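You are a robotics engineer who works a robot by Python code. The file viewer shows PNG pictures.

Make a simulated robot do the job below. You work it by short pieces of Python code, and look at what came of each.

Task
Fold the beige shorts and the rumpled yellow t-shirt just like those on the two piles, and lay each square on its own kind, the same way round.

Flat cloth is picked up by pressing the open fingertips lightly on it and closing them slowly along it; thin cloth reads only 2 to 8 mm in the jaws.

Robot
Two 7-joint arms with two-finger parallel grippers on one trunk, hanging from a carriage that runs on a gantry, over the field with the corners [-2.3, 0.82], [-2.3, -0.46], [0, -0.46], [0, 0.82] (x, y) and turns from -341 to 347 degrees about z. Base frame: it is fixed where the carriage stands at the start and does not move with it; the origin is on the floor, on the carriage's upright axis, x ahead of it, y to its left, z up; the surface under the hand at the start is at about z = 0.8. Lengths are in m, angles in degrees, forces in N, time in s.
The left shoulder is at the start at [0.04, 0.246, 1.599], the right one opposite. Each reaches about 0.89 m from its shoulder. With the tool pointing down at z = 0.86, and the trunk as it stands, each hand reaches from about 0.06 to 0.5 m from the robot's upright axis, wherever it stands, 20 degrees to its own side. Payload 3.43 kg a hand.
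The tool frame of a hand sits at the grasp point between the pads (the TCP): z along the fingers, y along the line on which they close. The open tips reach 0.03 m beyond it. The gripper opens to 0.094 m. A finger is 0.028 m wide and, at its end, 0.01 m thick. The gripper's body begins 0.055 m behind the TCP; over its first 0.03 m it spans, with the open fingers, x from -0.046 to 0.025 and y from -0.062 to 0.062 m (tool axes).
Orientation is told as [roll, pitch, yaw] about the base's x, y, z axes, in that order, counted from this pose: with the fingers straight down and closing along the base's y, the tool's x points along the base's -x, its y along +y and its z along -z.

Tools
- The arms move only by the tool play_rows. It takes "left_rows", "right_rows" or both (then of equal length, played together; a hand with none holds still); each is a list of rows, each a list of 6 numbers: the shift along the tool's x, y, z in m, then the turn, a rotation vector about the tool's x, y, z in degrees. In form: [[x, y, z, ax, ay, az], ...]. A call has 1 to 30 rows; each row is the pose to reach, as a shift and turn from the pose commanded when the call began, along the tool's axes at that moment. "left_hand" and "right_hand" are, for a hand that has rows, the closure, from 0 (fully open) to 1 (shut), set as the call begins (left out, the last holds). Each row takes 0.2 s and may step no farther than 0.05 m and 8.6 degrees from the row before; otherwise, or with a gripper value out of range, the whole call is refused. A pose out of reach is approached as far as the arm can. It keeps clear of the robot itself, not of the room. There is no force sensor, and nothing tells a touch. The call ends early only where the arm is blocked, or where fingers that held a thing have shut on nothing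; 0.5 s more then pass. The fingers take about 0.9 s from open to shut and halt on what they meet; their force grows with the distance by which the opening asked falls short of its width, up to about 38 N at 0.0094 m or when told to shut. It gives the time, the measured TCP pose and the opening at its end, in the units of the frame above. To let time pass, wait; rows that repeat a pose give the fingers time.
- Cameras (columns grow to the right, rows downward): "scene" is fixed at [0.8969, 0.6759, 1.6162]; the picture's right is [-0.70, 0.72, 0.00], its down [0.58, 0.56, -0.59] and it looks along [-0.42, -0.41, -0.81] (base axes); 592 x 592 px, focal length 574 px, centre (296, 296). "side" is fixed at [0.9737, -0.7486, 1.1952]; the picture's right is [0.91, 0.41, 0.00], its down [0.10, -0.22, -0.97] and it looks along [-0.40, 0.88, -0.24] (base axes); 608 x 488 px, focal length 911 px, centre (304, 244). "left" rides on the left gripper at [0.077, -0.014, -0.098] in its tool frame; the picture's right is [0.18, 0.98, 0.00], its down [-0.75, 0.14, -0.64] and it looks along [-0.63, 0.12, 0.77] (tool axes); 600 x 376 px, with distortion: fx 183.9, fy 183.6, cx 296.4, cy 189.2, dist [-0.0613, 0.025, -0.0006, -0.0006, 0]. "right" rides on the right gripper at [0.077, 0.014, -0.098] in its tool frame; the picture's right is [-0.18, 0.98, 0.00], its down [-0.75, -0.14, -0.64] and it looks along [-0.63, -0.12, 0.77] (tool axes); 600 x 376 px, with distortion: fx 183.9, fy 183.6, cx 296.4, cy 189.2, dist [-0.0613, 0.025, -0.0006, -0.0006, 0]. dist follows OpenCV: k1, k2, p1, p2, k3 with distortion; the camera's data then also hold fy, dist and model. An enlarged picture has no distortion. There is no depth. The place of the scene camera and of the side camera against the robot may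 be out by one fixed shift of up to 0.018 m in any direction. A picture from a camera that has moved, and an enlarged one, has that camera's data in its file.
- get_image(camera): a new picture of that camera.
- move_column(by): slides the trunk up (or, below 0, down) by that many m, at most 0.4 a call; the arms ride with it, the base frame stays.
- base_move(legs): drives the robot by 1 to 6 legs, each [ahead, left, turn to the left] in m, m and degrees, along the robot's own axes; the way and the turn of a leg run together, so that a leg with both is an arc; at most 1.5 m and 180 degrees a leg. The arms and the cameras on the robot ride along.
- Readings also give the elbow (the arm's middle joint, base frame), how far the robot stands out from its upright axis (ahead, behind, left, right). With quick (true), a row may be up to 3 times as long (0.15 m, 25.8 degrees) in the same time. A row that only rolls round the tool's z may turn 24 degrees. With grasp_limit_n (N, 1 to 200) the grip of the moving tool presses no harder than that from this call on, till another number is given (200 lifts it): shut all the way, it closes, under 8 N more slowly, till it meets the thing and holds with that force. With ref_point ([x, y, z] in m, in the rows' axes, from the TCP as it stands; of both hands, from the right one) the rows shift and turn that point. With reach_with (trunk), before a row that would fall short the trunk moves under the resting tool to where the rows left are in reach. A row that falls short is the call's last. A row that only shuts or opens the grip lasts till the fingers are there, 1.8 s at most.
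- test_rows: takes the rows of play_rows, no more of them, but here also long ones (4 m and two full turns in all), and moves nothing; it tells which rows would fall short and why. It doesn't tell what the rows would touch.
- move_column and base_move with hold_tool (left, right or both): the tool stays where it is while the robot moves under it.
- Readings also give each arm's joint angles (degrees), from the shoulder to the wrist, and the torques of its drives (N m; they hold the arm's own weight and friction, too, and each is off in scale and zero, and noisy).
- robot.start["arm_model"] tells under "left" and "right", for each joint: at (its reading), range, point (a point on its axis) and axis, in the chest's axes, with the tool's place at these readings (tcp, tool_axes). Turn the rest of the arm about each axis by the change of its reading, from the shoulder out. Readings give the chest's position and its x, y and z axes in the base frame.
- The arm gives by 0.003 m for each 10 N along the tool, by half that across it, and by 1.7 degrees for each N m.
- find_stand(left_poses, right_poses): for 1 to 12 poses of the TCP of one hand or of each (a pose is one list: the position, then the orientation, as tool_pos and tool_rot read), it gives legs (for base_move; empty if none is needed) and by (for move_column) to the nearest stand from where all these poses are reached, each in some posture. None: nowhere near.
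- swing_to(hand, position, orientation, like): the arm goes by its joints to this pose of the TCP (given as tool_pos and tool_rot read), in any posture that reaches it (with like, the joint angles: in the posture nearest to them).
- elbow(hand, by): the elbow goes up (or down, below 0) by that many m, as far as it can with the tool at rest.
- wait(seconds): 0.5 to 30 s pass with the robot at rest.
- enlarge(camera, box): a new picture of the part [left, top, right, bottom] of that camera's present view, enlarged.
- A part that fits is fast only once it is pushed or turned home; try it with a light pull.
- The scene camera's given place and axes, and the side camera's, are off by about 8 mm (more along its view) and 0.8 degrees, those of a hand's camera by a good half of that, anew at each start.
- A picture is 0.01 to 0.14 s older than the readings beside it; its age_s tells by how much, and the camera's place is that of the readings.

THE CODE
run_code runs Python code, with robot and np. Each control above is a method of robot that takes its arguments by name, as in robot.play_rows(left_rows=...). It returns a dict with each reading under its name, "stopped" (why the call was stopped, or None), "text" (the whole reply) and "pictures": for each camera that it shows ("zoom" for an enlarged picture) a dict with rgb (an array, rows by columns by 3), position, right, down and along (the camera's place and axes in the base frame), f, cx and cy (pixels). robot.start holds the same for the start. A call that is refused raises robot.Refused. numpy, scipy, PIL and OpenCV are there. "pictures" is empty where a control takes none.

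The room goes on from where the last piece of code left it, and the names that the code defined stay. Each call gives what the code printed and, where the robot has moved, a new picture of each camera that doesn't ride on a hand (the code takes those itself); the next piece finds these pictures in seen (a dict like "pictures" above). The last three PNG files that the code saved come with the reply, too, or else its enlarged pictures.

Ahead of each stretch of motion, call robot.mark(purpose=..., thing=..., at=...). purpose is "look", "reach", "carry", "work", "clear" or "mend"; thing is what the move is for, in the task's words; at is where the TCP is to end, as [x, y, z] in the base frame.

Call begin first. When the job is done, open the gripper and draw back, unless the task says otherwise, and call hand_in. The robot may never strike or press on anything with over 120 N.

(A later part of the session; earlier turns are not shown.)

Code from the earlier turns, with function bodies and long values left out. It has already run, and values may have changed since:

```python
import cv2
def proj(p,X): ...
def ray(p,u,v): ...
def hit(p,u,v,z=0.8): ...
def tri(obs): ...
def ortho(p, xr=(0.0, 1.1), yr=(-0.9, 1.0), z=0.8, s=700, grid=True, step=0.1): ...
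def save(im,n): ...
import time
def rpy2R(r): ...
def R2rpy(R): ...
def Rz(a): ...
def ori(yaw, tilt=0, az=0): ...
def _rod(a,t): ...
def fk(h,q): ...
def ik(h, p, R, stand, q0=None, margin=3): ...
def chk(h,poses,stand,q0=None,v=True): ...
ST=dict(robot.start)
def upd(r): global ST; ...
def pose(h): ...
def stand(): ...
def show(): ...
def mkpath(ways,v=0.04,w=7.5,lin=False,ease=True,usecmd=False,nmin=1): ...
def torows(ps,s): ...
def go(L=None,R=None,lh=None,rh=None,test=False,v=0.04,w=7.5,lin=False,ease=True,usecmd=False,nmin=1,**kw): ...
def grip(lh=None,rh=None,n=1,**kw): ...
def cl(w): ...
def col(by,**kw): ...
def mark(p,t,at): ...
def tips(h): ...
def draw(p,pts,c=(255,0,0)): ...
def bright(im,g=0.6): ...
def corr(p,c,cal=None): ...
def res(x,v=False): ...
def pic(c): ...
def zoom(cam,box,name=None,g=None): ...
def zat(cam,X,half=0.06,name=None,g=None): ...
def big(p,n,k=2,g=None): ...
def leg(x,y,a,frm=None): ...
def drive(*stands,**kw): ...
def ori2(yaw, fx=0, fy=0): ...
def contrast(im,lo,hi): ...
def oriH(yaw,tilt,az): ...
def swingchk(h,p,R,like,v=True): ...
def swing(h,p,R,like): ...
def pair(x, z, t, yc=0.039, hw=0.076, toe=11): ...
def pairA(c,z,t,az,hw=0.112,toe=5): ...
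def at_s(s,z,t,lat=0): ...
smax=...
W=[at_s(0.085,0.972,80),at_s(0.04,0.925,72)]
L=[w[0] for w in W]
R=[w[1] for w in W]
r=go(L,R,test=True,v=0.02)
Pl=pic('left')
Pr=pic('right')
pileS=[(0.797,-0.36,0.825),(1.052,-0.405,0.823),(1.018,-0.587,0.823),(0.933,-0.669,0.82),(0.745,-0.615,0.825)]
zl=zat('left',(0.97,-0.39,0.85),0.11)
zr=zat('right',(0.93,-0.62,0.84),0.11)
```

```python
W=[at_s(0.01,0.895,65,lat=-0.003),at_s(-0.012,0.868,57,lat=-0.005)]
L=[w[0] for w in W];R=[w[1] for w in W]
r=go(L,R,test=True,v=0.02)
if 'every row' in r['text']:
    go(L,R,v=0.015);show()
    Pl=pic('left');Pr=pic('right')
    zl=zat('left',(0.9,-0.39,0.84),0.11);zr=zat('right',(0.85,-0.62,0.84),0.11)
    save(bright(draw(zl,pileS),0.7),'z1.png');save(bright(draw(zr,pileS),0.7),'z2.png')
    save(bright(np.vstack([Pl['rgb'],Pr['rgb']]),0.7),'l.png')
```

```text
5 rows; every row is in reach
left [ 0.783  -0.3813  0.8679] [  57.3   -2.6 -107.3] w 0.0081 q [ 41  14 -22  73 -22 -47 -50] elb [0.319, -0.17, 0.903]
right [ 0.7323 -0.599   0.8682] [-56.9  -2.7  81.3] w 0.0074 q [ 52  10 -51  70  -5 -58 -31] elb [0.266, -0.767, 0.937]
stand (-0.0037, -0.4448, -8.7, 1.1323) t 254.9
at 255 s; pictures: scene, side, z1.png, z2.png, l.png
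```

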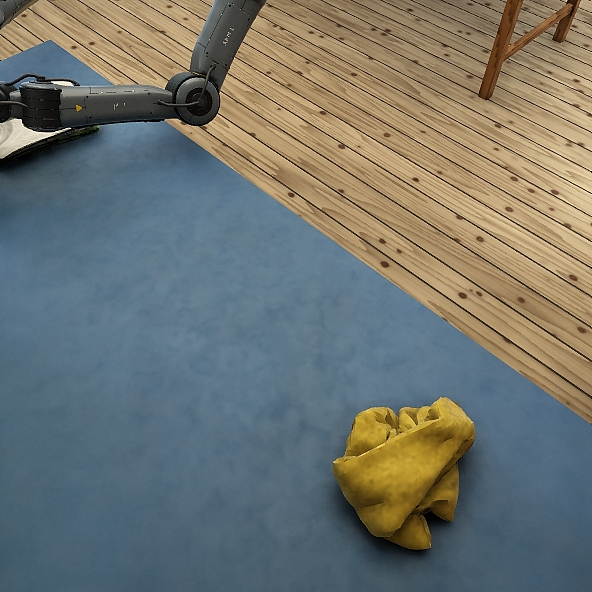

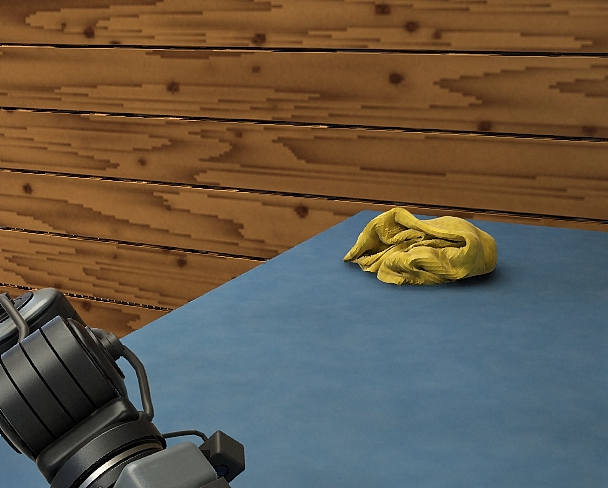

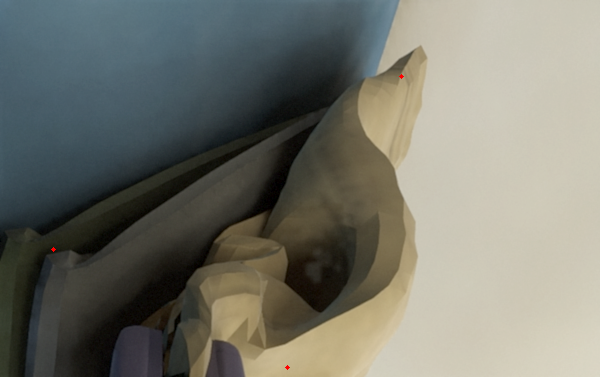

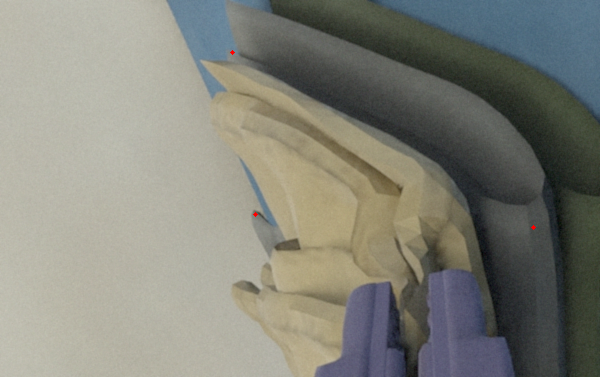

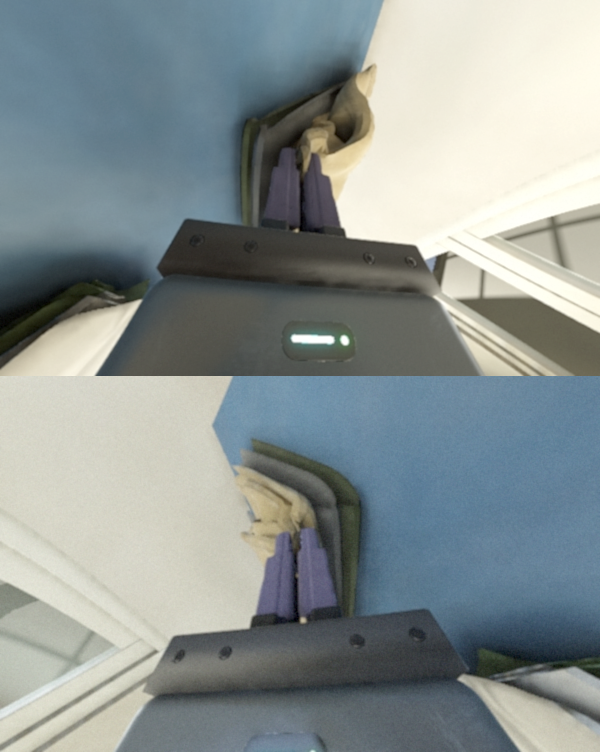

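```python
mark('clear','beige shorts',(0.70,-0.35,1.1))
W=[at_s(-0.014,0.871,55,lat=-0.005)]
go([w[0] for w in W],[w[1] for w in W],lh=cl(0.032),rh=cl(0.032),nmin=3)
W=[at_s(-0.055,0.876,52,lat=-0.005),at_s(-0.085,0.93,52,lat=-0.005)]
L=[w[0] for w in W];R=[w[1] for w in W]
r=go(L,R,test=True,v=0.015)
if 'every row' in r['text']:
    go(L,R,v=0.015);col(0.2);show()
    Pl=pic('left');Pr=pic('right')
    zl=zat('left',(0.9,-0.5,0.84),0.28,'z1.png',0.8);zr=zat('right',(0.9,-0.52,0.84),0.28,'z2.png',0.8)
```

```text
9 rows; every row is in reach
left [ 0.7127 -0.3649  1.1299] [  51.9   -3.1 -106.9] w 0.0322 q [ 36   9  -6  91 -46 -68 -41] elb [0.299, -0.188, 1.081]
right [ 0.6618 -0.5827  1.13  ] [-51.8  -3.1  81. ] w 0.0326 q [ 45   9 -39  90 -18 -77 -30] elb [0.247, -0.764, 1.111]
stand (-0.0037, -0.4448, -8.7, 1.3321) t 262.2
at 262 s; pictures: scene, side, z1.png, z2.png
```

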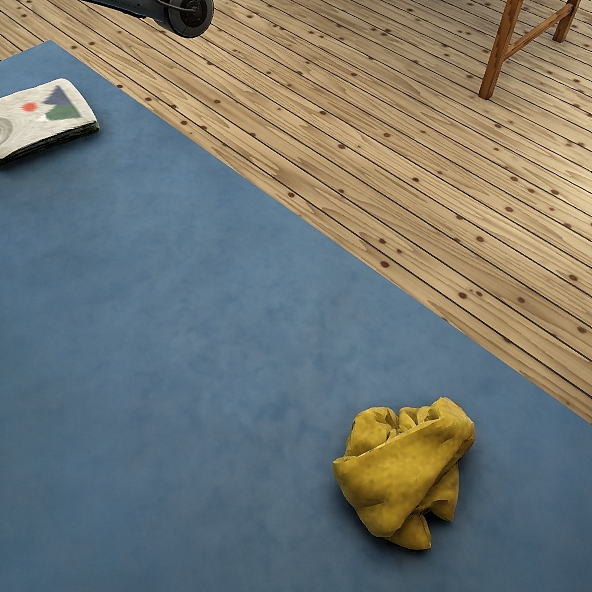

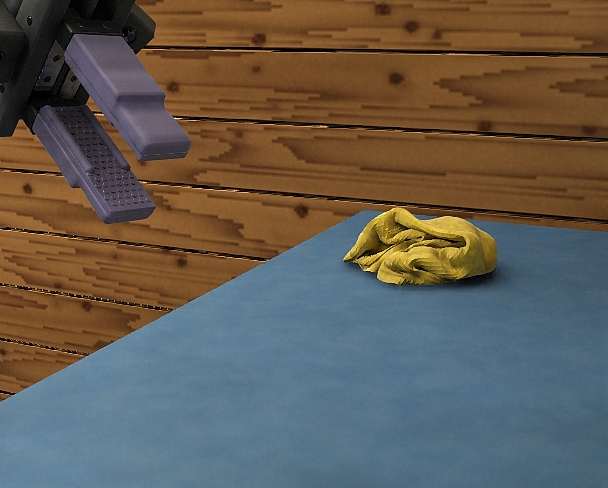

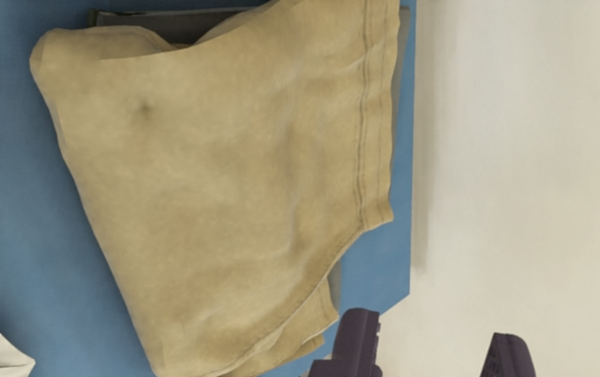

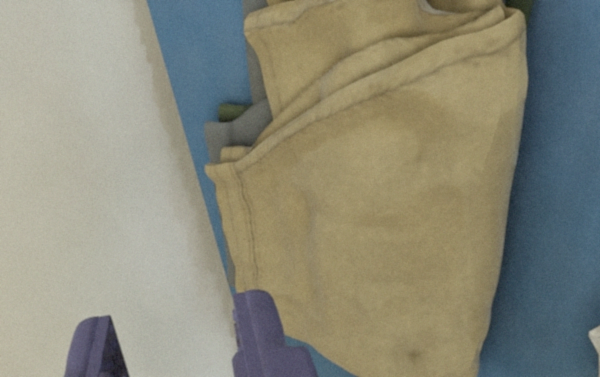

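```python
def outline(im,pts,xr,yr,s,c=(255,0,0)):
    q=np.array([[(yr[1]-p[1])*s,(xr[1]-p[0])*s] for p in pts]).astype(np.int32);im=im.copy();cv2.polylines(im,[q],True,c,1);return im
pileS=[(0.797,-0.36),(1.052,-0.405),(1.018,-0.587),(0.945,-0.597),(0.933,-0.669),(0.745,-0.615)]
xr,yr=(0.68,1.1),(-0.73,-0.3)
zl=zat('left',(0.9,-0.5,0.84),0.36,'z1.png',0.8);zr=zat('right',(0.9,-0.52,0.84),0.36,'z2.png',0.8)
save(np.hstack([outline(ortho(p,xr=xr,yr=yr,z=0.85,s=1600,step=0.05),pileS,xr,yr,1600) for p in (zl,zr)]),'o1.png')
```

```text
at 262 s; pictures: z1.png, z2.png, o1.png
```

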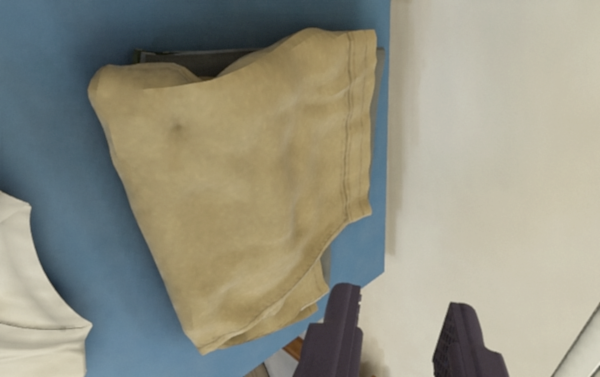

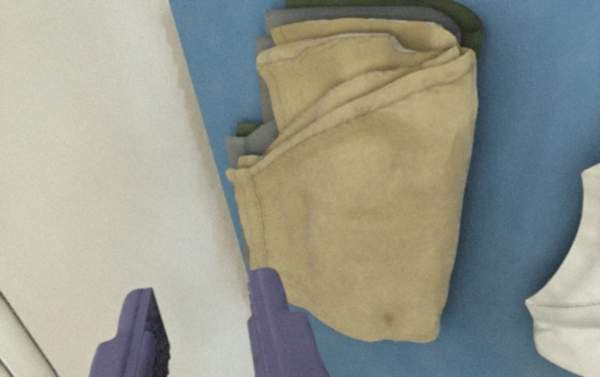

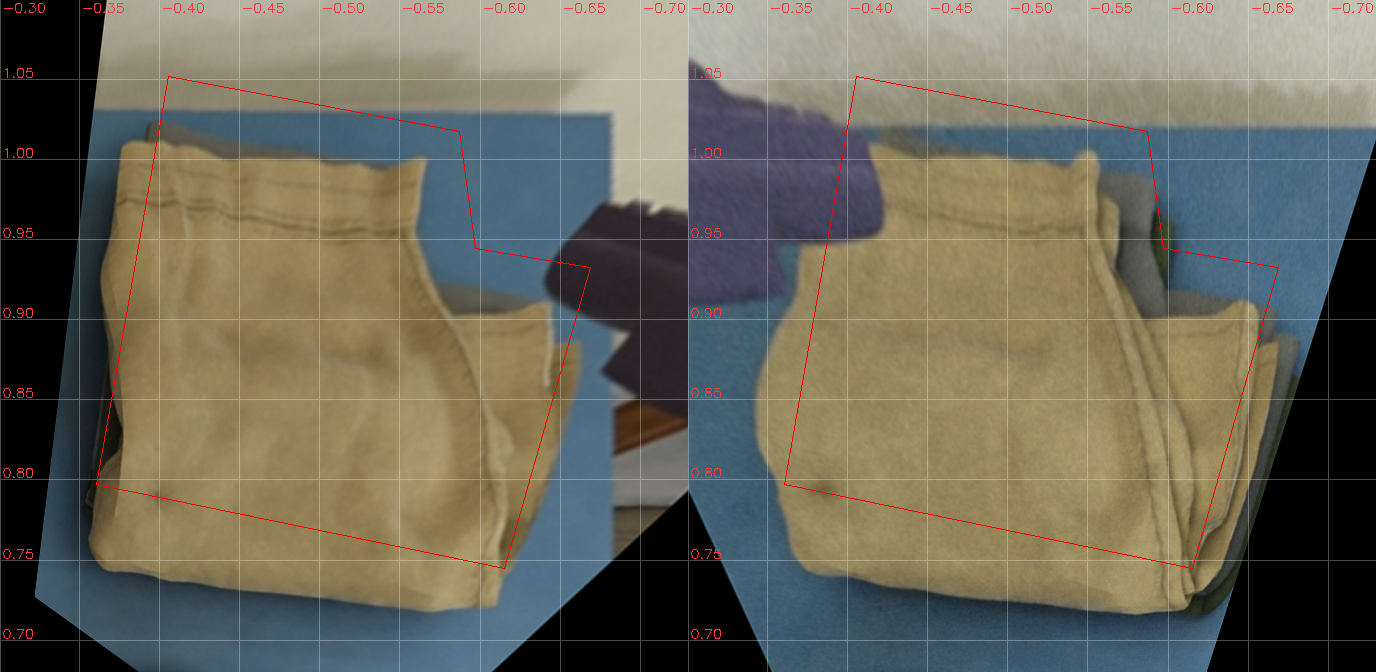

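```python
for n,(u,v) in dict(waistR=((371,212),(228,171)),nearR=((203,353),(476,53)),dimple=((178,127),(389,318)),bandR=((338,222),(250,171)),hemR=((329,288),(259,54)),nearL=((92,85),(437,336))).items():
    print(n,*tri([(zl,*u),(zr,*v)]))
a=zat('left',(0.80,-0.39,0.84),0.13,'z1.png',0.8);b=zat('right',(0.77,-0.60,0.84),0.13,'z2.png',0.8)
```

```text
waistR [ 0.9922 -0.5563  0.8562] [array([-0.4, -0.1]), array([-0.4,  0.1])]
nearR [ 0.7221 -0.6097  0.8466] [array([-1.6,  0.3]), array([-3. ,  0.4])]
dimple [ 0.7863 -0.3943  0.8598] [array([0.1, 0. ]), array([0., 0.])]
bandR [ 0.9466 -0.5527  0.8514] [array([5.2, 0.9]), array([ 5.7, -0.8])]
hemR [ 0.9232 -0.6561  0.8338] [array([-0.4, -0. ]), array([-0.6,  0.1])]
nearL [ 0.7513 -0.3666  0.8359] [array([-2.4, -0.1]), array([-1.4, -0.3])]
at 262 s; pictures: z1.png, z2.png
```

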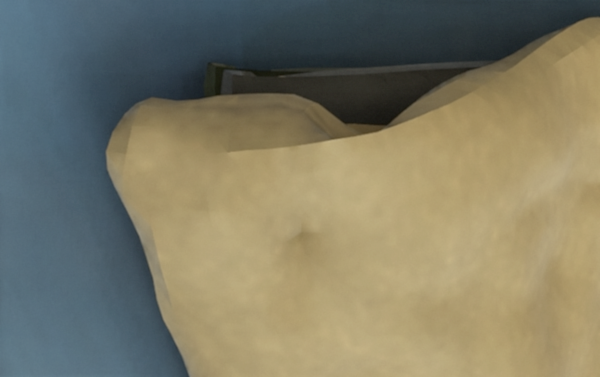

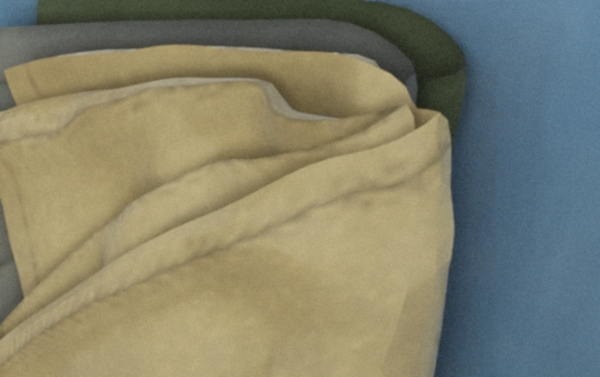

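```python
mark('mend','beige shorts',(0.765,-0.385,0.855))
col(-0.2)
def one(h,p,t,az,toe=5):
    l,r_=pairA((0,0),0,t,az,toe=toe);return (np.array(p,float),(l if h=='left' else r_)[1])
L=[one('left',(0.715,-0.384,0.888),58,-6)];R=[one('right',(0.682,-0.592,0.896),58,-6)]
go(L,R,lh=cl(0.064),rh=cl(0.06),v=0.02);show()
Pl=pic('left');Pr=pic('right')
a=zat('left',(0.76,-0.40,0.83),0.10,'z1.png',0.6);b=zat('right',(0.735,-0.59,0.83),0.10,'z2.png',0.6)
```

```text
left [ 0.7143 -0.384   0.8876] [  58.2   -2.5 -100.4] w 0.0644 q [ 34  20 -29  93 -14 -60 -42] elb [0.289, -0.134, 0.881]
right [ 0.6822 -0.5921  0.8964] [-58.   -2.5  87.8] w 0.0603 q [ 46  16 -47  87 -13 -62 -31] elb [0.238, -0.799, 0.915]
stand (-0.0037, -0.4448, -8.7, 1.1319) t 267.1
at 267 s; pictures: scene, side, z1.png, z2.png
```

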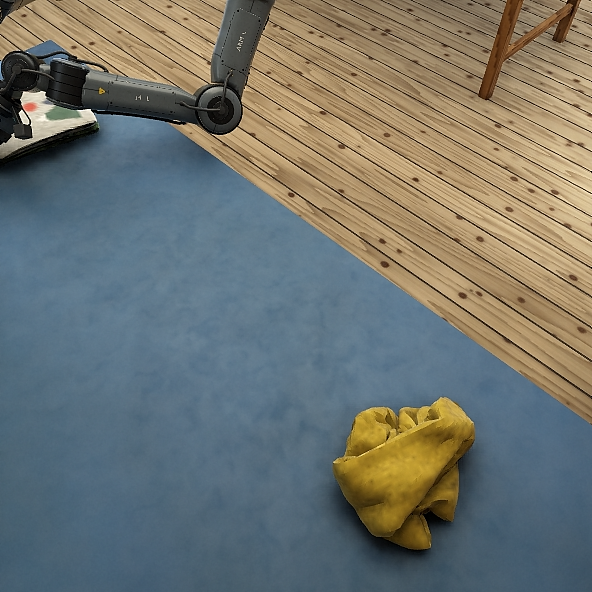

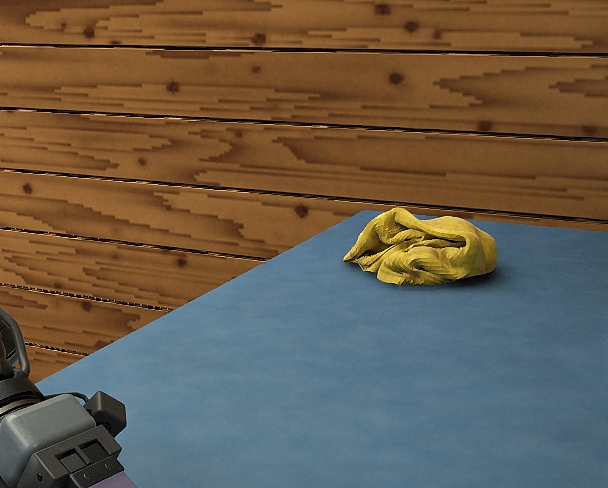

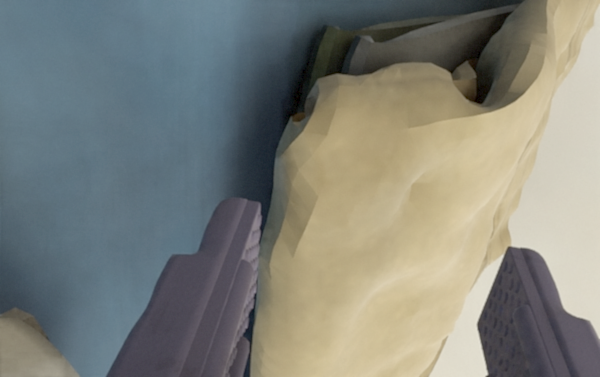

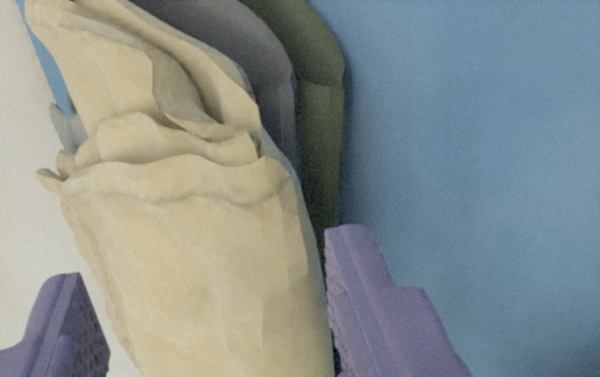

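```python
def hitx(p,u,v,x):
    d=ray(p,u,v);return p['position']+d*(x-p['position'][0])/d[0]
for x in [0.75,0.76,0.77]:
    print('L',x,[hitx(a,*u,x) for u in [(290,118),(275,160),(266,220),(255,330)]])
for x in [0.725,0.735,0.745]:
    print('R',x,[hitx(b,*u,x) for u in [(262,125),(292,165),(312,220),(326,300)]])
print('green R',hit(b,343,82,0.808),hit(b,338,200,0.805),'grey R',hit(b,293,85,0.82),'green L',hit(a,327,27,0.81),hit(a,302,108,0.805),'grey L',hit(a,362,37,0.824))
```

```text
L 0.75 [array([ 0.75  , -0.3689,  0.8319]), array([ 0.75  , -0.3845,  0.8263]), array([ 0.75  , -0.4092,  0.822 ]), array([ 0.75  , -0.4723,  0.8138])]
L 0.76 [array([ 0.76  , -0.376 ,  0.8238]), array([ 0.76  , -0.3929,  0.8177]), array([ 0.76  , -0.4198,  0.813 ]), array([ 0.76  , -0.4885,  0.8041])]
L 0.77 [array([ 0.77  , -0.383 ,  0.8158]), array([ 0.77  , -0.4013,  0.8092]), array([ 0.77  , -0.4304,  0.8041]), array([ 0.77  , -0.5046,  0.7945])]
R 0.725 [array([ 0.725 , -0.6193,  0.8451]), array([ 0.725 , -0.6047,  0.8373]), array([ 0.725 , -0.5847,  0.8328]), array([ 0.725 , -0.5525,  0.8314])]
R 0.735 [array([ 0.735 , -0.6155,  0.8385]), array([ 0.735 , -0.5998,  0.8301]), array([ 0.735 , -0.5782,  0.8253]), array([ 0.735 , -0.5436,  0.8238])]
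R 0.745 [array([ 0.745 , -0.6118,  0.8319]), array([ 0.745 , -0.5949,  0.8228]), array([ 0.745 , -0.5718,  0.8177]), array([ 0.745 , -0.5347,  0.8161])]
green R [ 0.7335 -0.6173  0.808 ] [ 0.7448 -0.5741  0.805 ] grey R [ 0.7423 -0.6199  0.82  ] green L [ 0.7959 -0.3635  0.81  ] [ 0.7902 -0.3911  0.805 ] grey L [ 0.7956 -0.3621  0.824 ]
at 267 s; pictures: none, as the robot has not moved
```

```python
L=[one('left',(0.7596,-0.387,0.857),58,-6)];R=[one('right',(0.729,-0.593,0.865),58,-6)]
go(L,R,v=0.014);grip(1,1);show()
a=zat('left',(0.78,-0.40,0.84),0.10,'z1.png',0.6);b=zat('right',(0.75,-0.59,0.845),0.10,'z2.png',0.6)
```

```text
widths 0.0085 0.0081
left [ 0.7593 -0.3865  0.857 ] [  57.9   -2.9 -100.4] w 0.0085 q [ 39  18 -32  79 -12 -52 -43] elb [0.309, -0.151, 0.895]
right [ 0.7289 -0.5926  0.8645] [-58.2  -3.   88.4] w 0.0081 q [ 50  12 -50  72 -10 -52 -33] elb [0.258, -0.778, 0.93]
stand (-0.0037, -0.4448, -8.7, 1.1319) t 272.2
at 272 s; pictures: scene, side, z1.png, z2.png
```

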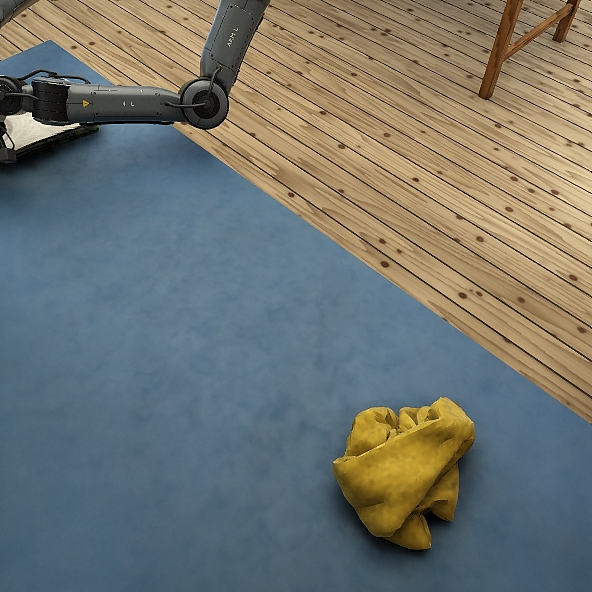

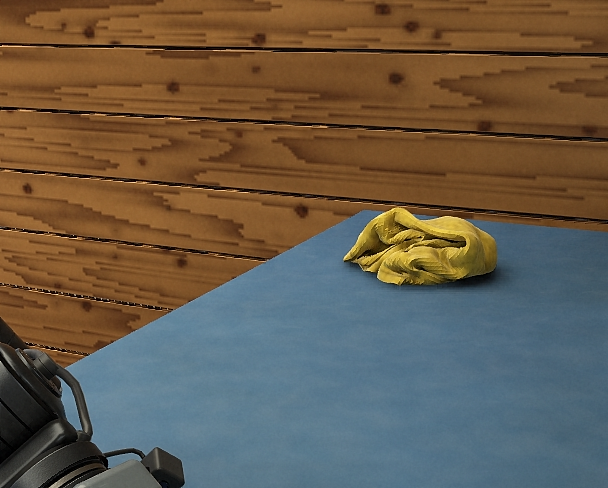

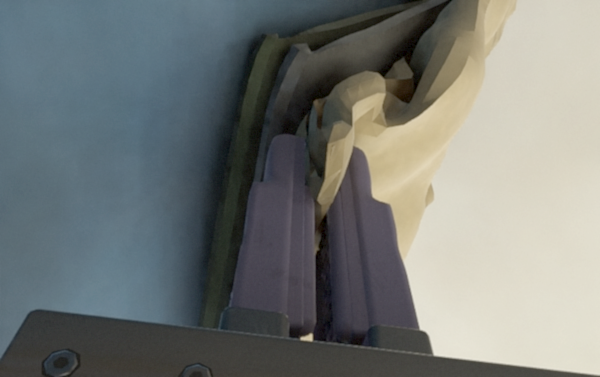

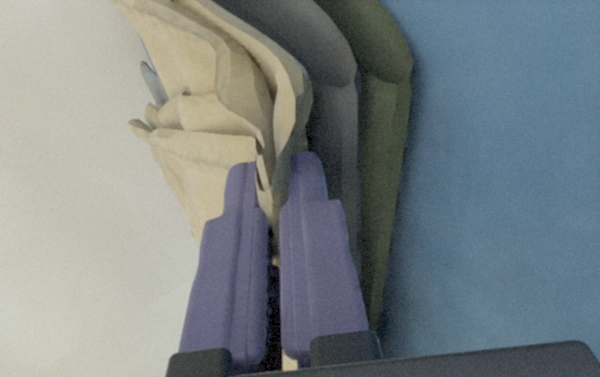

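```python
Pl0=pic('left');Pr0=pic('right')
L=[one('left',(0.80,-0.392,0.857),60,-12)];R=[one('right',(0.75,-0.594,0.86),60,-12)]
go(L,R,v=0.012);show()
Pl=pic('left');Pr=pic('right')
save(bright(np.hstack([np.vstack([Pl0['rgb'],Pr0['rgb']]),np.vstack([Pl['rgb'],Pr['rgb']])]),0.7),'l.png')
pile3=[(0.797,-0.36,0.825),(1.052,-0.405,0.823),(1.018,-0.587,0.823),(0.933,-0.669,0.82),(0.745,-0.615,0.825)]
a=zat('left',(0.92,-0.39,0.84),0.13);b=zat('right',(0.88,-0.62,0.84),0.13)
save(bright(draw(a,pile3),0.7),'z1.png');save(bright(draw(b,pile3),0.7),'z2.png')
```

```text
left [ 0.7991 -0.3922  0.8562] [  60.2   -2.3 -106. ] w 0.0085 q [ 45  16 -31  67 -15 -40 -46] elb [0.331, -0.165, 0.917]
right [ 0.7498 -0.5939  0.86  ] [-60.2  -2.4  82.8] w 0.0081 q [ 53   9 -55  65  -1 -52 -32] elb [0.273, -0.76, 0.943]
stand (-0.0037, -0.4448, -8.7, 1.1319) t 273.7
at 274 s; pictures: scene, side, l.png, z1.png, z2.png
```

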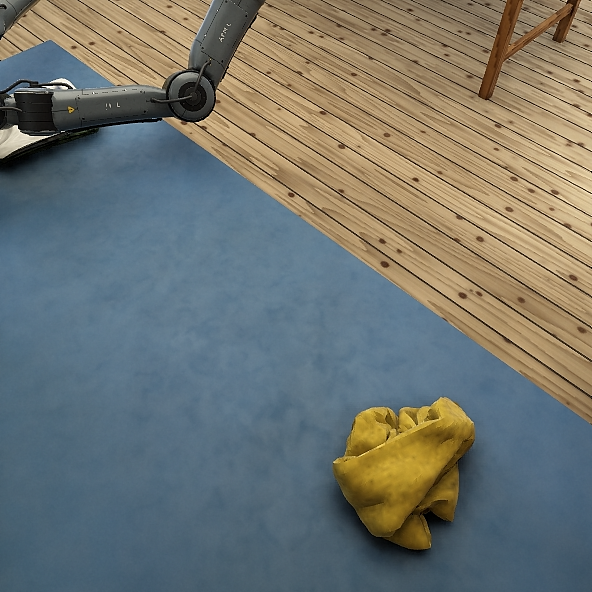

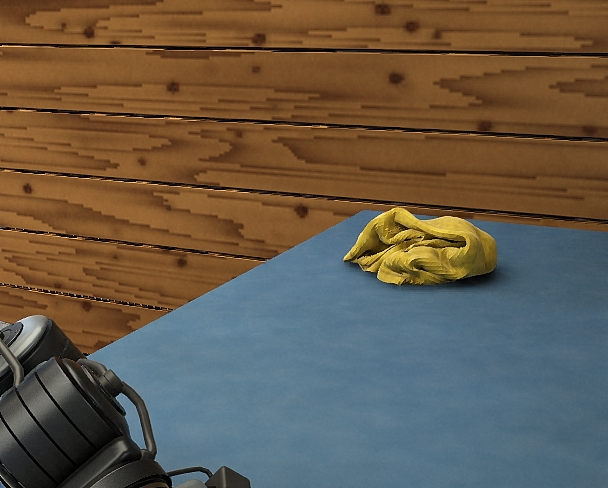

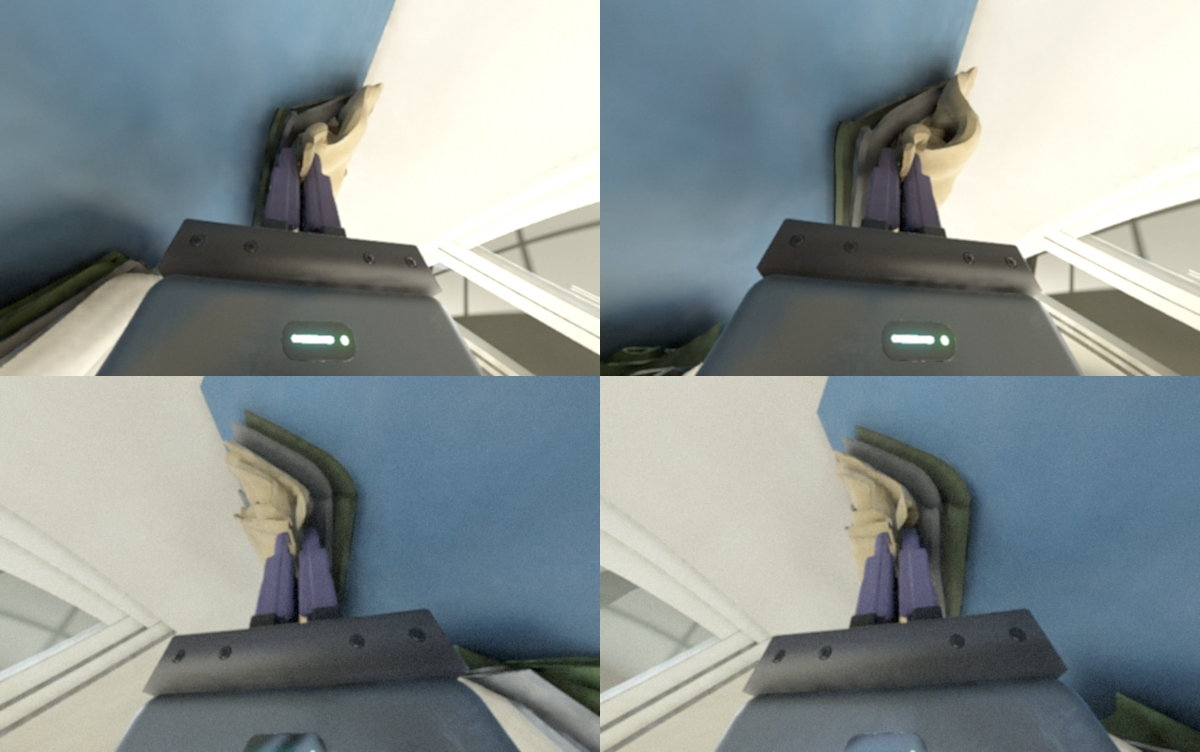

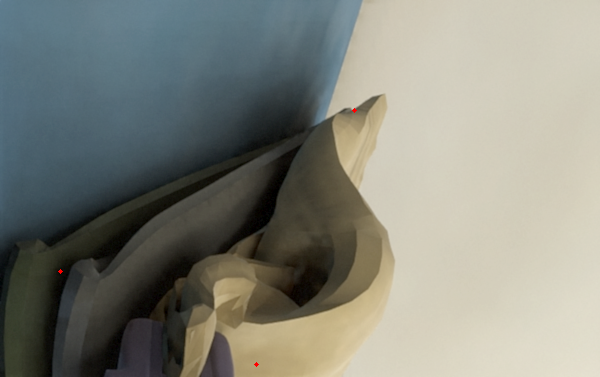

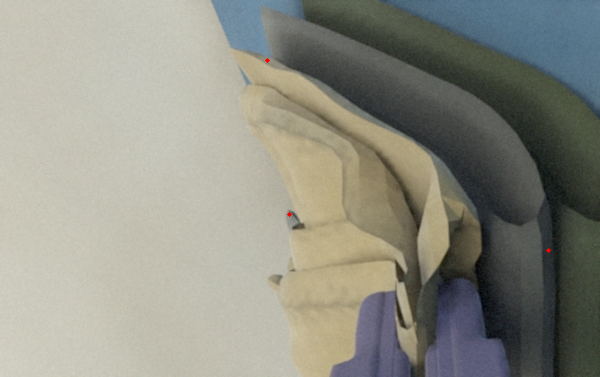

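```python
for z in [0.84,0.85,0.856]:
    print(z,'waistL before',hit(Pl0,381,85,z),'after',hit(a,385,95,z),'| waistR before',hit(Pr0,234,515-376,z),'after',hit(b,267,278,z))
print('hemR',hit(Pr0,226,442-376,0.83),hit(b,229,47,0.83))
```

```text
0.84 waistL before [ 1.0307 -0.3897  0.84  ] after [ 1.03   -0.3867  0.84  ] | waistR before [ 1.1296 -0.512   0.84  ] after [ 1.1593 -0.5127  0.84  ]
0.85 waistL before [ 0.9637 -0.3709  0.85  ] after [ 0.9679 -0.3668  0.85  ] | waistR before [ 1.0464 -0.539   0.85  ] after [ 1.0621 -0.5415  0.85  ]
0.856 waistL before [ 0.9235 -0.3596  0.856 ] after [ 0.9306 -0.3548  0.856 ] | waistR before [ 0.9965 -0.5552  0.856 ] after [ 1.0038 -0.5588  0.856 ]
hemR [ 0.9373 -0.6665  0.83  ] [ 0.9523 -0.679   0.83  ]
at 274 s; pictures: none, as the robot has not moved
```

```python
AZ=-16;C0=np.array([0.775,-0.493]);U=np.array([np.cos(np.radians(AZ)),np.sin(np.radians(AZ))])
def at_s(s,z,t,lat=0,hw=0.106): return pairA(C0+s*U+lat*np.array([-U[1],U[0]]),z,t,AZ,hw=hw)
W=[at_s(0.02,0.96,72),at_s(0.04,1.10,86)]
L=[w[0] for w in W];R=[w[1] for w in W]
r=go(L,R,test=True,v=0.03)
if 'every row' in r['text']:
    go(L,R,v=0.03);show()
    fr=[]
    for i in range(16):
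        r=robot.get_image(camera='left');p=corr(r['pictures']['left'],'left');fr.append((r.get('time_s'),p['age_s'],p,time.time(),r['text']))
    print([(f[0],f[1],round(f[3]-fr[0][3],2)) for f in fr],fr[0][4])
    save(bright(np.vstack([np.hstack([f[2]['rgb'][0:200,40:340] for f in fr[k:k+4]]) for k in range(0,16,4)]),0.8),'l.png')
```

```text
10 rows; every row is in reach
left [ 0.8433 -0.4025  1.1   ] [  85.9   -0.5 -111.1] w 0.0081 q [ 58  16 -29  69 -12 -30 -51] elb [0.374, -0.169, 0.982]
right [ 0.784  -0.6053  1.1   ] [-86.1  -0.3  78.8] w 0.0078 q [ 71  11 -66  68  17 -53 -37] elb [0.314, -0.775, 1.036]
stand (-0.0037, -0.4448, -8.7, 1.1322) t 276.4
[(None, 0.034, 0.0), (None, 0.041, 1.21), (None, 0.024, 2.54), (None, 0.041, 3.87), (None, 0.024, 5.21), (None, 0.021, 6.18), (None, 0.037, 7.49), (None, 0.021, 8.84), (None, 0.028, 9.96), (None, 0.044, 11.19), (None, 0.051, 12.54), (None, 0.024, 13.68), (None, 0.041, 14.95), (None, 0.025, 16.15), (None, 0.041, 17.7), (None, 0.048, 19.2)] taken
at 277 s; pictures: scene, side, l.png
```

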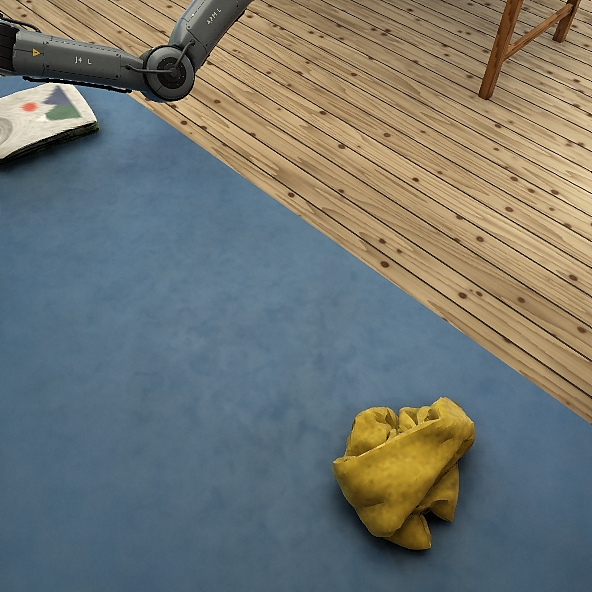

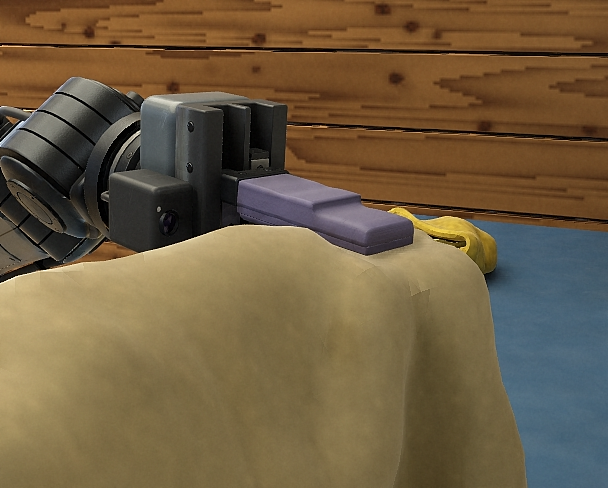

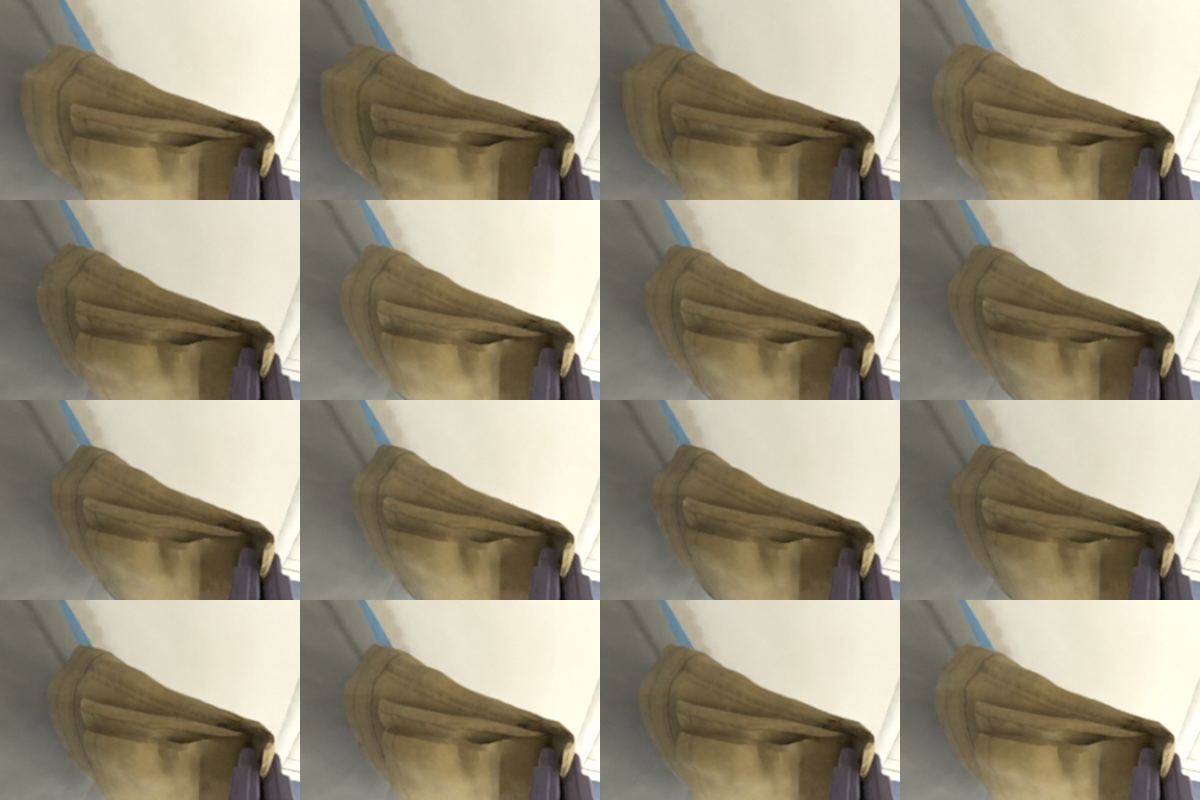

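```python
t1=robot.wait(seconds=0.5)['time_s'];fr=[]
for i in range(24):
    p=pic('left');fr.append(p)
t2=robot.wait(seconds=0.5)['time_s'];print(t1,t2,(t2-t1-0.5)/25)
def sig(p):
    im=p['rgb'][40:180,30:150].astype(float);m=(im[...,0]-im[...,2])>18;return m.sum()
print([sig(p) for p in fr])
upd(robot.wait(seconds=4))
Pl=pic('left');Pr=pic('right');big(Pl,'l.png',g=0.8);big(Pr,'r.png',g=0.8)
```

```text
280.2 280.8 0.004000000000000909
[np.int64(8292), np.int64(8310), np.int64(8309), np.int64(8338), np.int64(8302), np.int64(8307), np.int64(8365), np.int64(8281), np.int64(8316), np.int64(8281), np.int64(8297), np.int64(8340), np.int64(8316), np.int64(8300), np.int64(8363), np.int64(8328), np.int64(8305), np.int64(8300), np.int64(8326), np.int64(8315), np.int64(8325), np.int64(8324), np.int64(8337), np.int64(8321)]
at 285 s; pictures: scene, side, l.png, r.png
```

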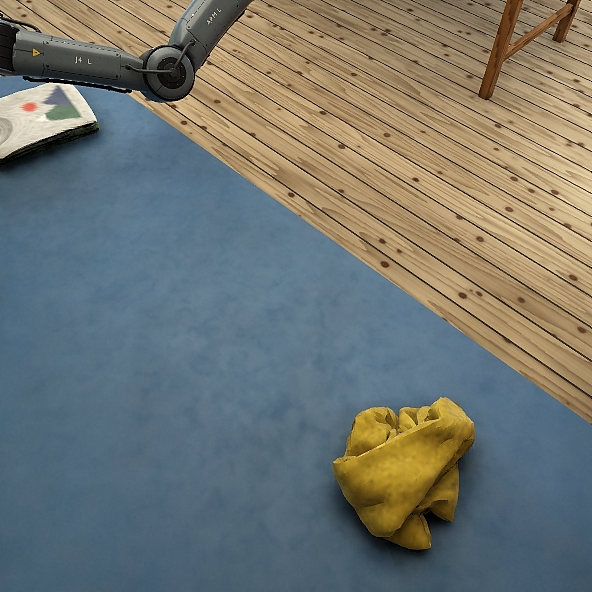

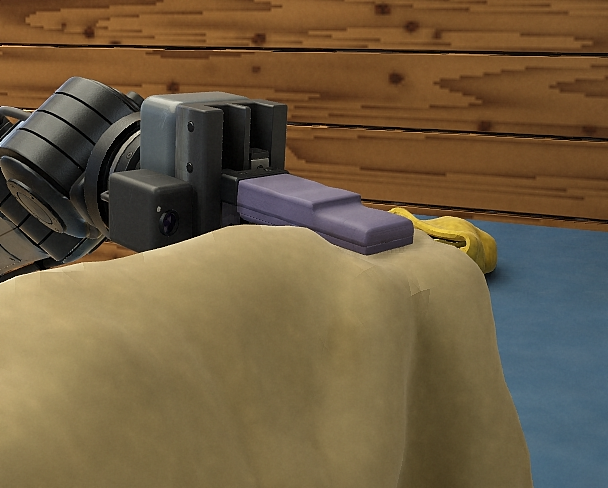

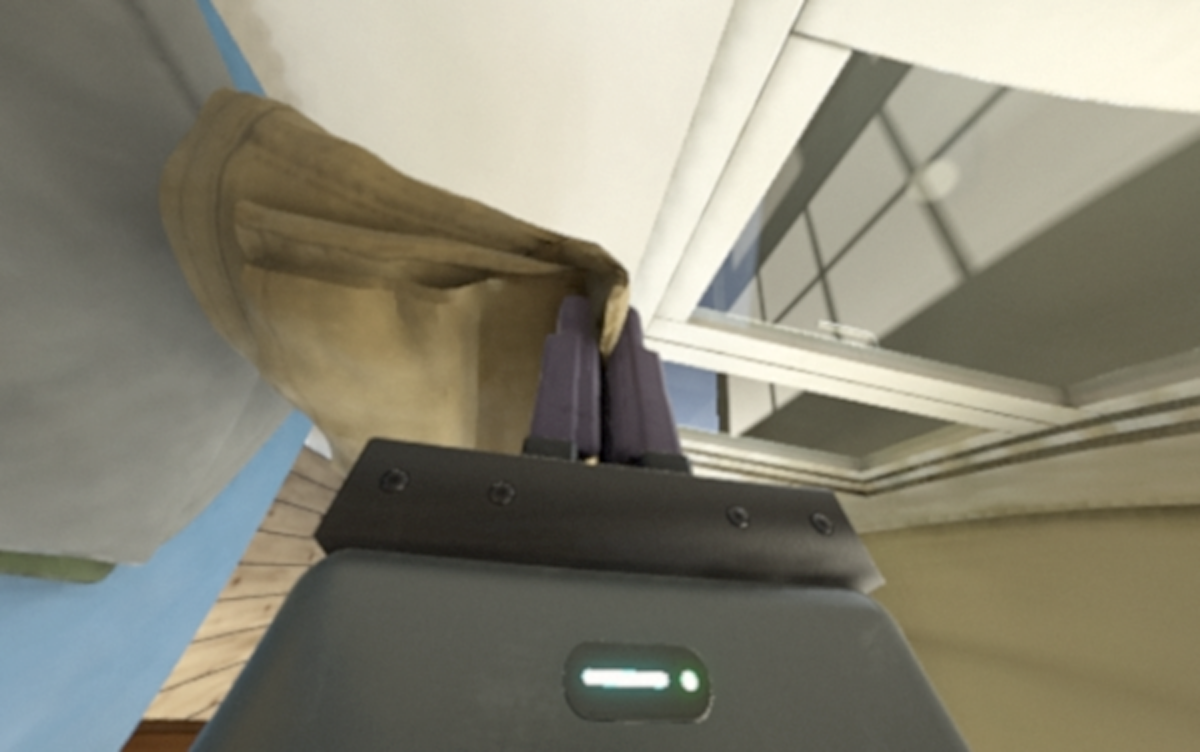

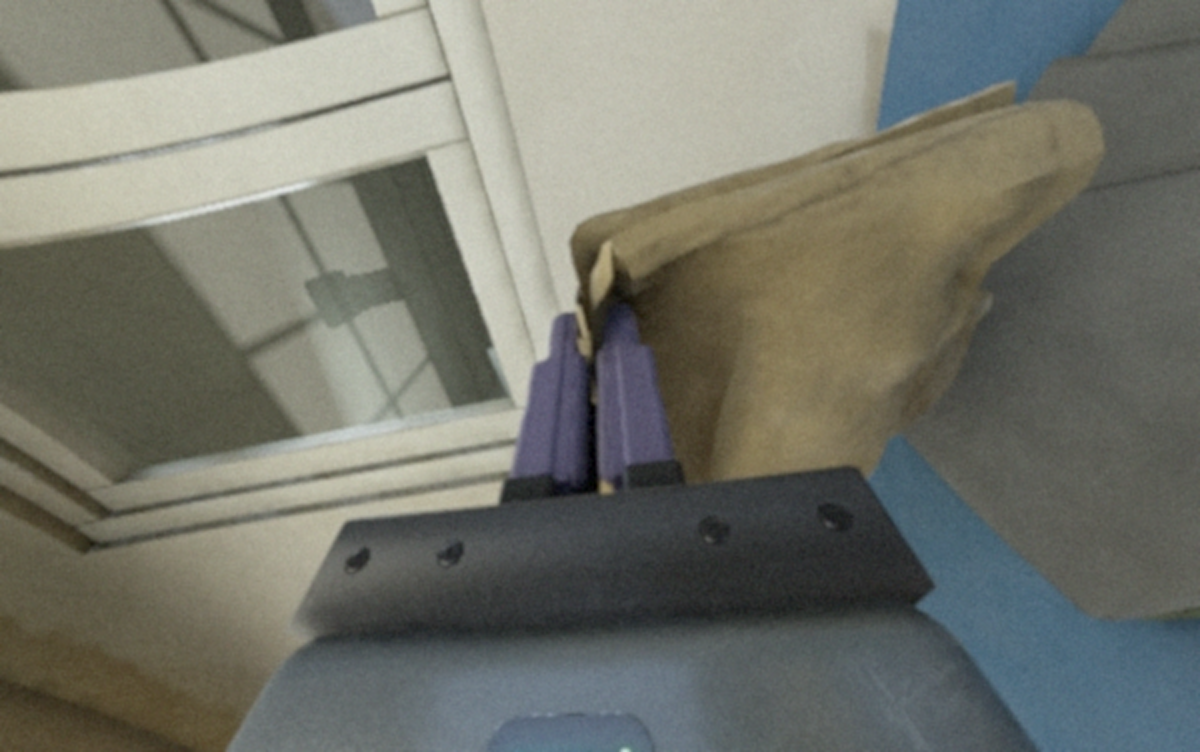

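```python
def rows(Lp,Rp,test=False,**kw):
    a={}
    if Lp is not None:a['left_rows']=torows(Lp,pose('left'))
    if Rp is not None:a['right_rows']=torows(Rp,pose('right'))
    if test:
        r=robot.test_rows(**a);print(r['text']);return r
    return upd(robot.play_rows(**a,**kw))
for smax in [0.13,0.125,0.12,0.115]:
    W=[at_s((0.04+smax)/2+0.004,1.10,86),at_s(smax,1.10,86),at_s(smax-0.006,0.992,83),at_s(0.085,0.955,78),at_s(0.045,0.92,72)]
    L=[w[0] for w in W];R=[w[1] for w in W]
    r=rows(L,R,test=True)
    q=[ik(h,*w,stand(),ST[h+'_joint angles'])[0][3] for h,w in (('left',L[1]),('right',R[1]),('left',L[2]),('right',R[2]))];print(smax,np.round(q))
    if 'every row' in r['text'] and min(q)>20: break
t0=ST['time_s']
r=rows(L,R,quick=True);show();print(ST['time_s']-t0)
Pl=pic('left');Pr=pic('right')
a=zat('left',(0.96,-0.39,0.84),0.13);b=zat('right',(0.9,-0.62,0.84),0.13)
save(bright(draw(a,pile3),0.7),'z1.png');save(bright(draw(b,pile3),0.7),'z2.png');save(bright(np.vstack([Pl['rgb'],Pr['rgb']]),0.7),'l.png')
```

```text
every row is in reach
0.13 [25. 28. 18. 20.]
every row is in reach
0.125 [30. 32. 26. 26.]
left [ 0.8465 -0.4028  0.9193] [  72.4   -1.6 -110.7] w 0.0081 q [ 51  13 -30  58 -12 -26 -54] elb [0.353, -0.184, 0.945]
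right [ 0.7871 -0.6071  0.9187] [-72.3  -1.6  78.5] w 0.0078 q [ 60   6 -63  57  14 -47 -35] elb [0.294, -0.746, 0.974]
stand (-0.004, -0.4448, -8.7, 1.1324) t 286.6
1.8000000000000114
at 287 s; pictures: scene, side, z1.png, z2.png, l.png
```

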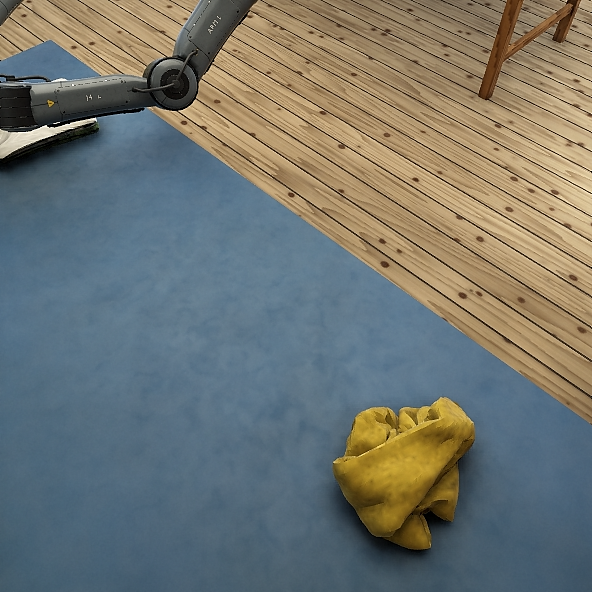

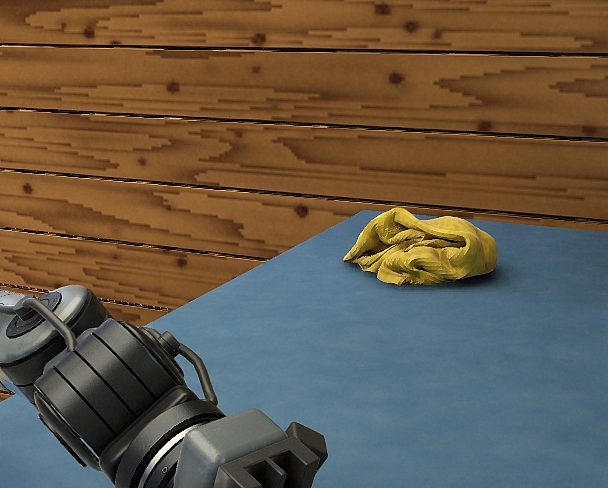

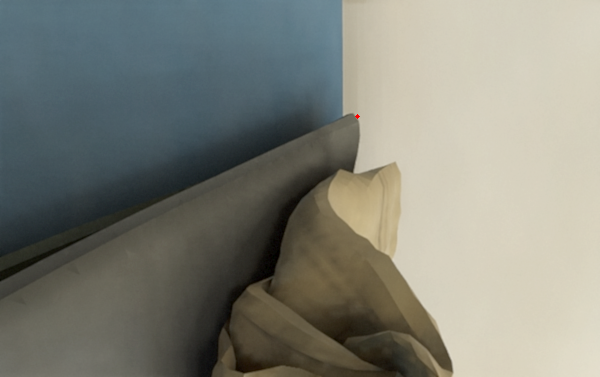

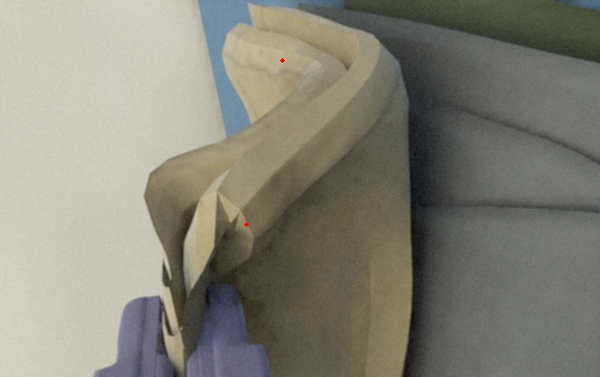

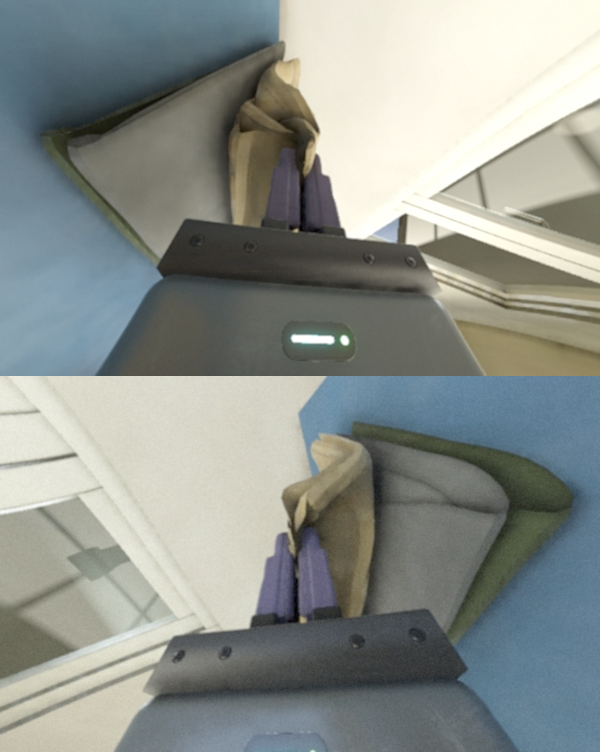

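```python
for z in [0.826,0.832]:
    print(z,'waistL low',hit(a,340,170,z),'hemR',hit(b,250,5,z))
for z in [0.845,0.855]:
    print(z,'waistL top',hit(a,397,162,z))
big(Pl,'l.png',g=0.7);big(Pr,'r.png',g=0.7)
```

```text
0.826 waistL low [ 1.024  -0.4168  0.826 ] hemR [ 0.9429 -0.6924  0.826 ]
0.832 waistL low [ 1.0108 -0.4101  0.832 ] hemR [ 0.9286 -0.6909  0.832 ]
0.845 waistL top [ 1.0523 -0.4198  0.845 ]
0.855 waistL top [ 1.0225 -0.4059  0.855 ]
at 287 s; pictures: l.png, r.png
```

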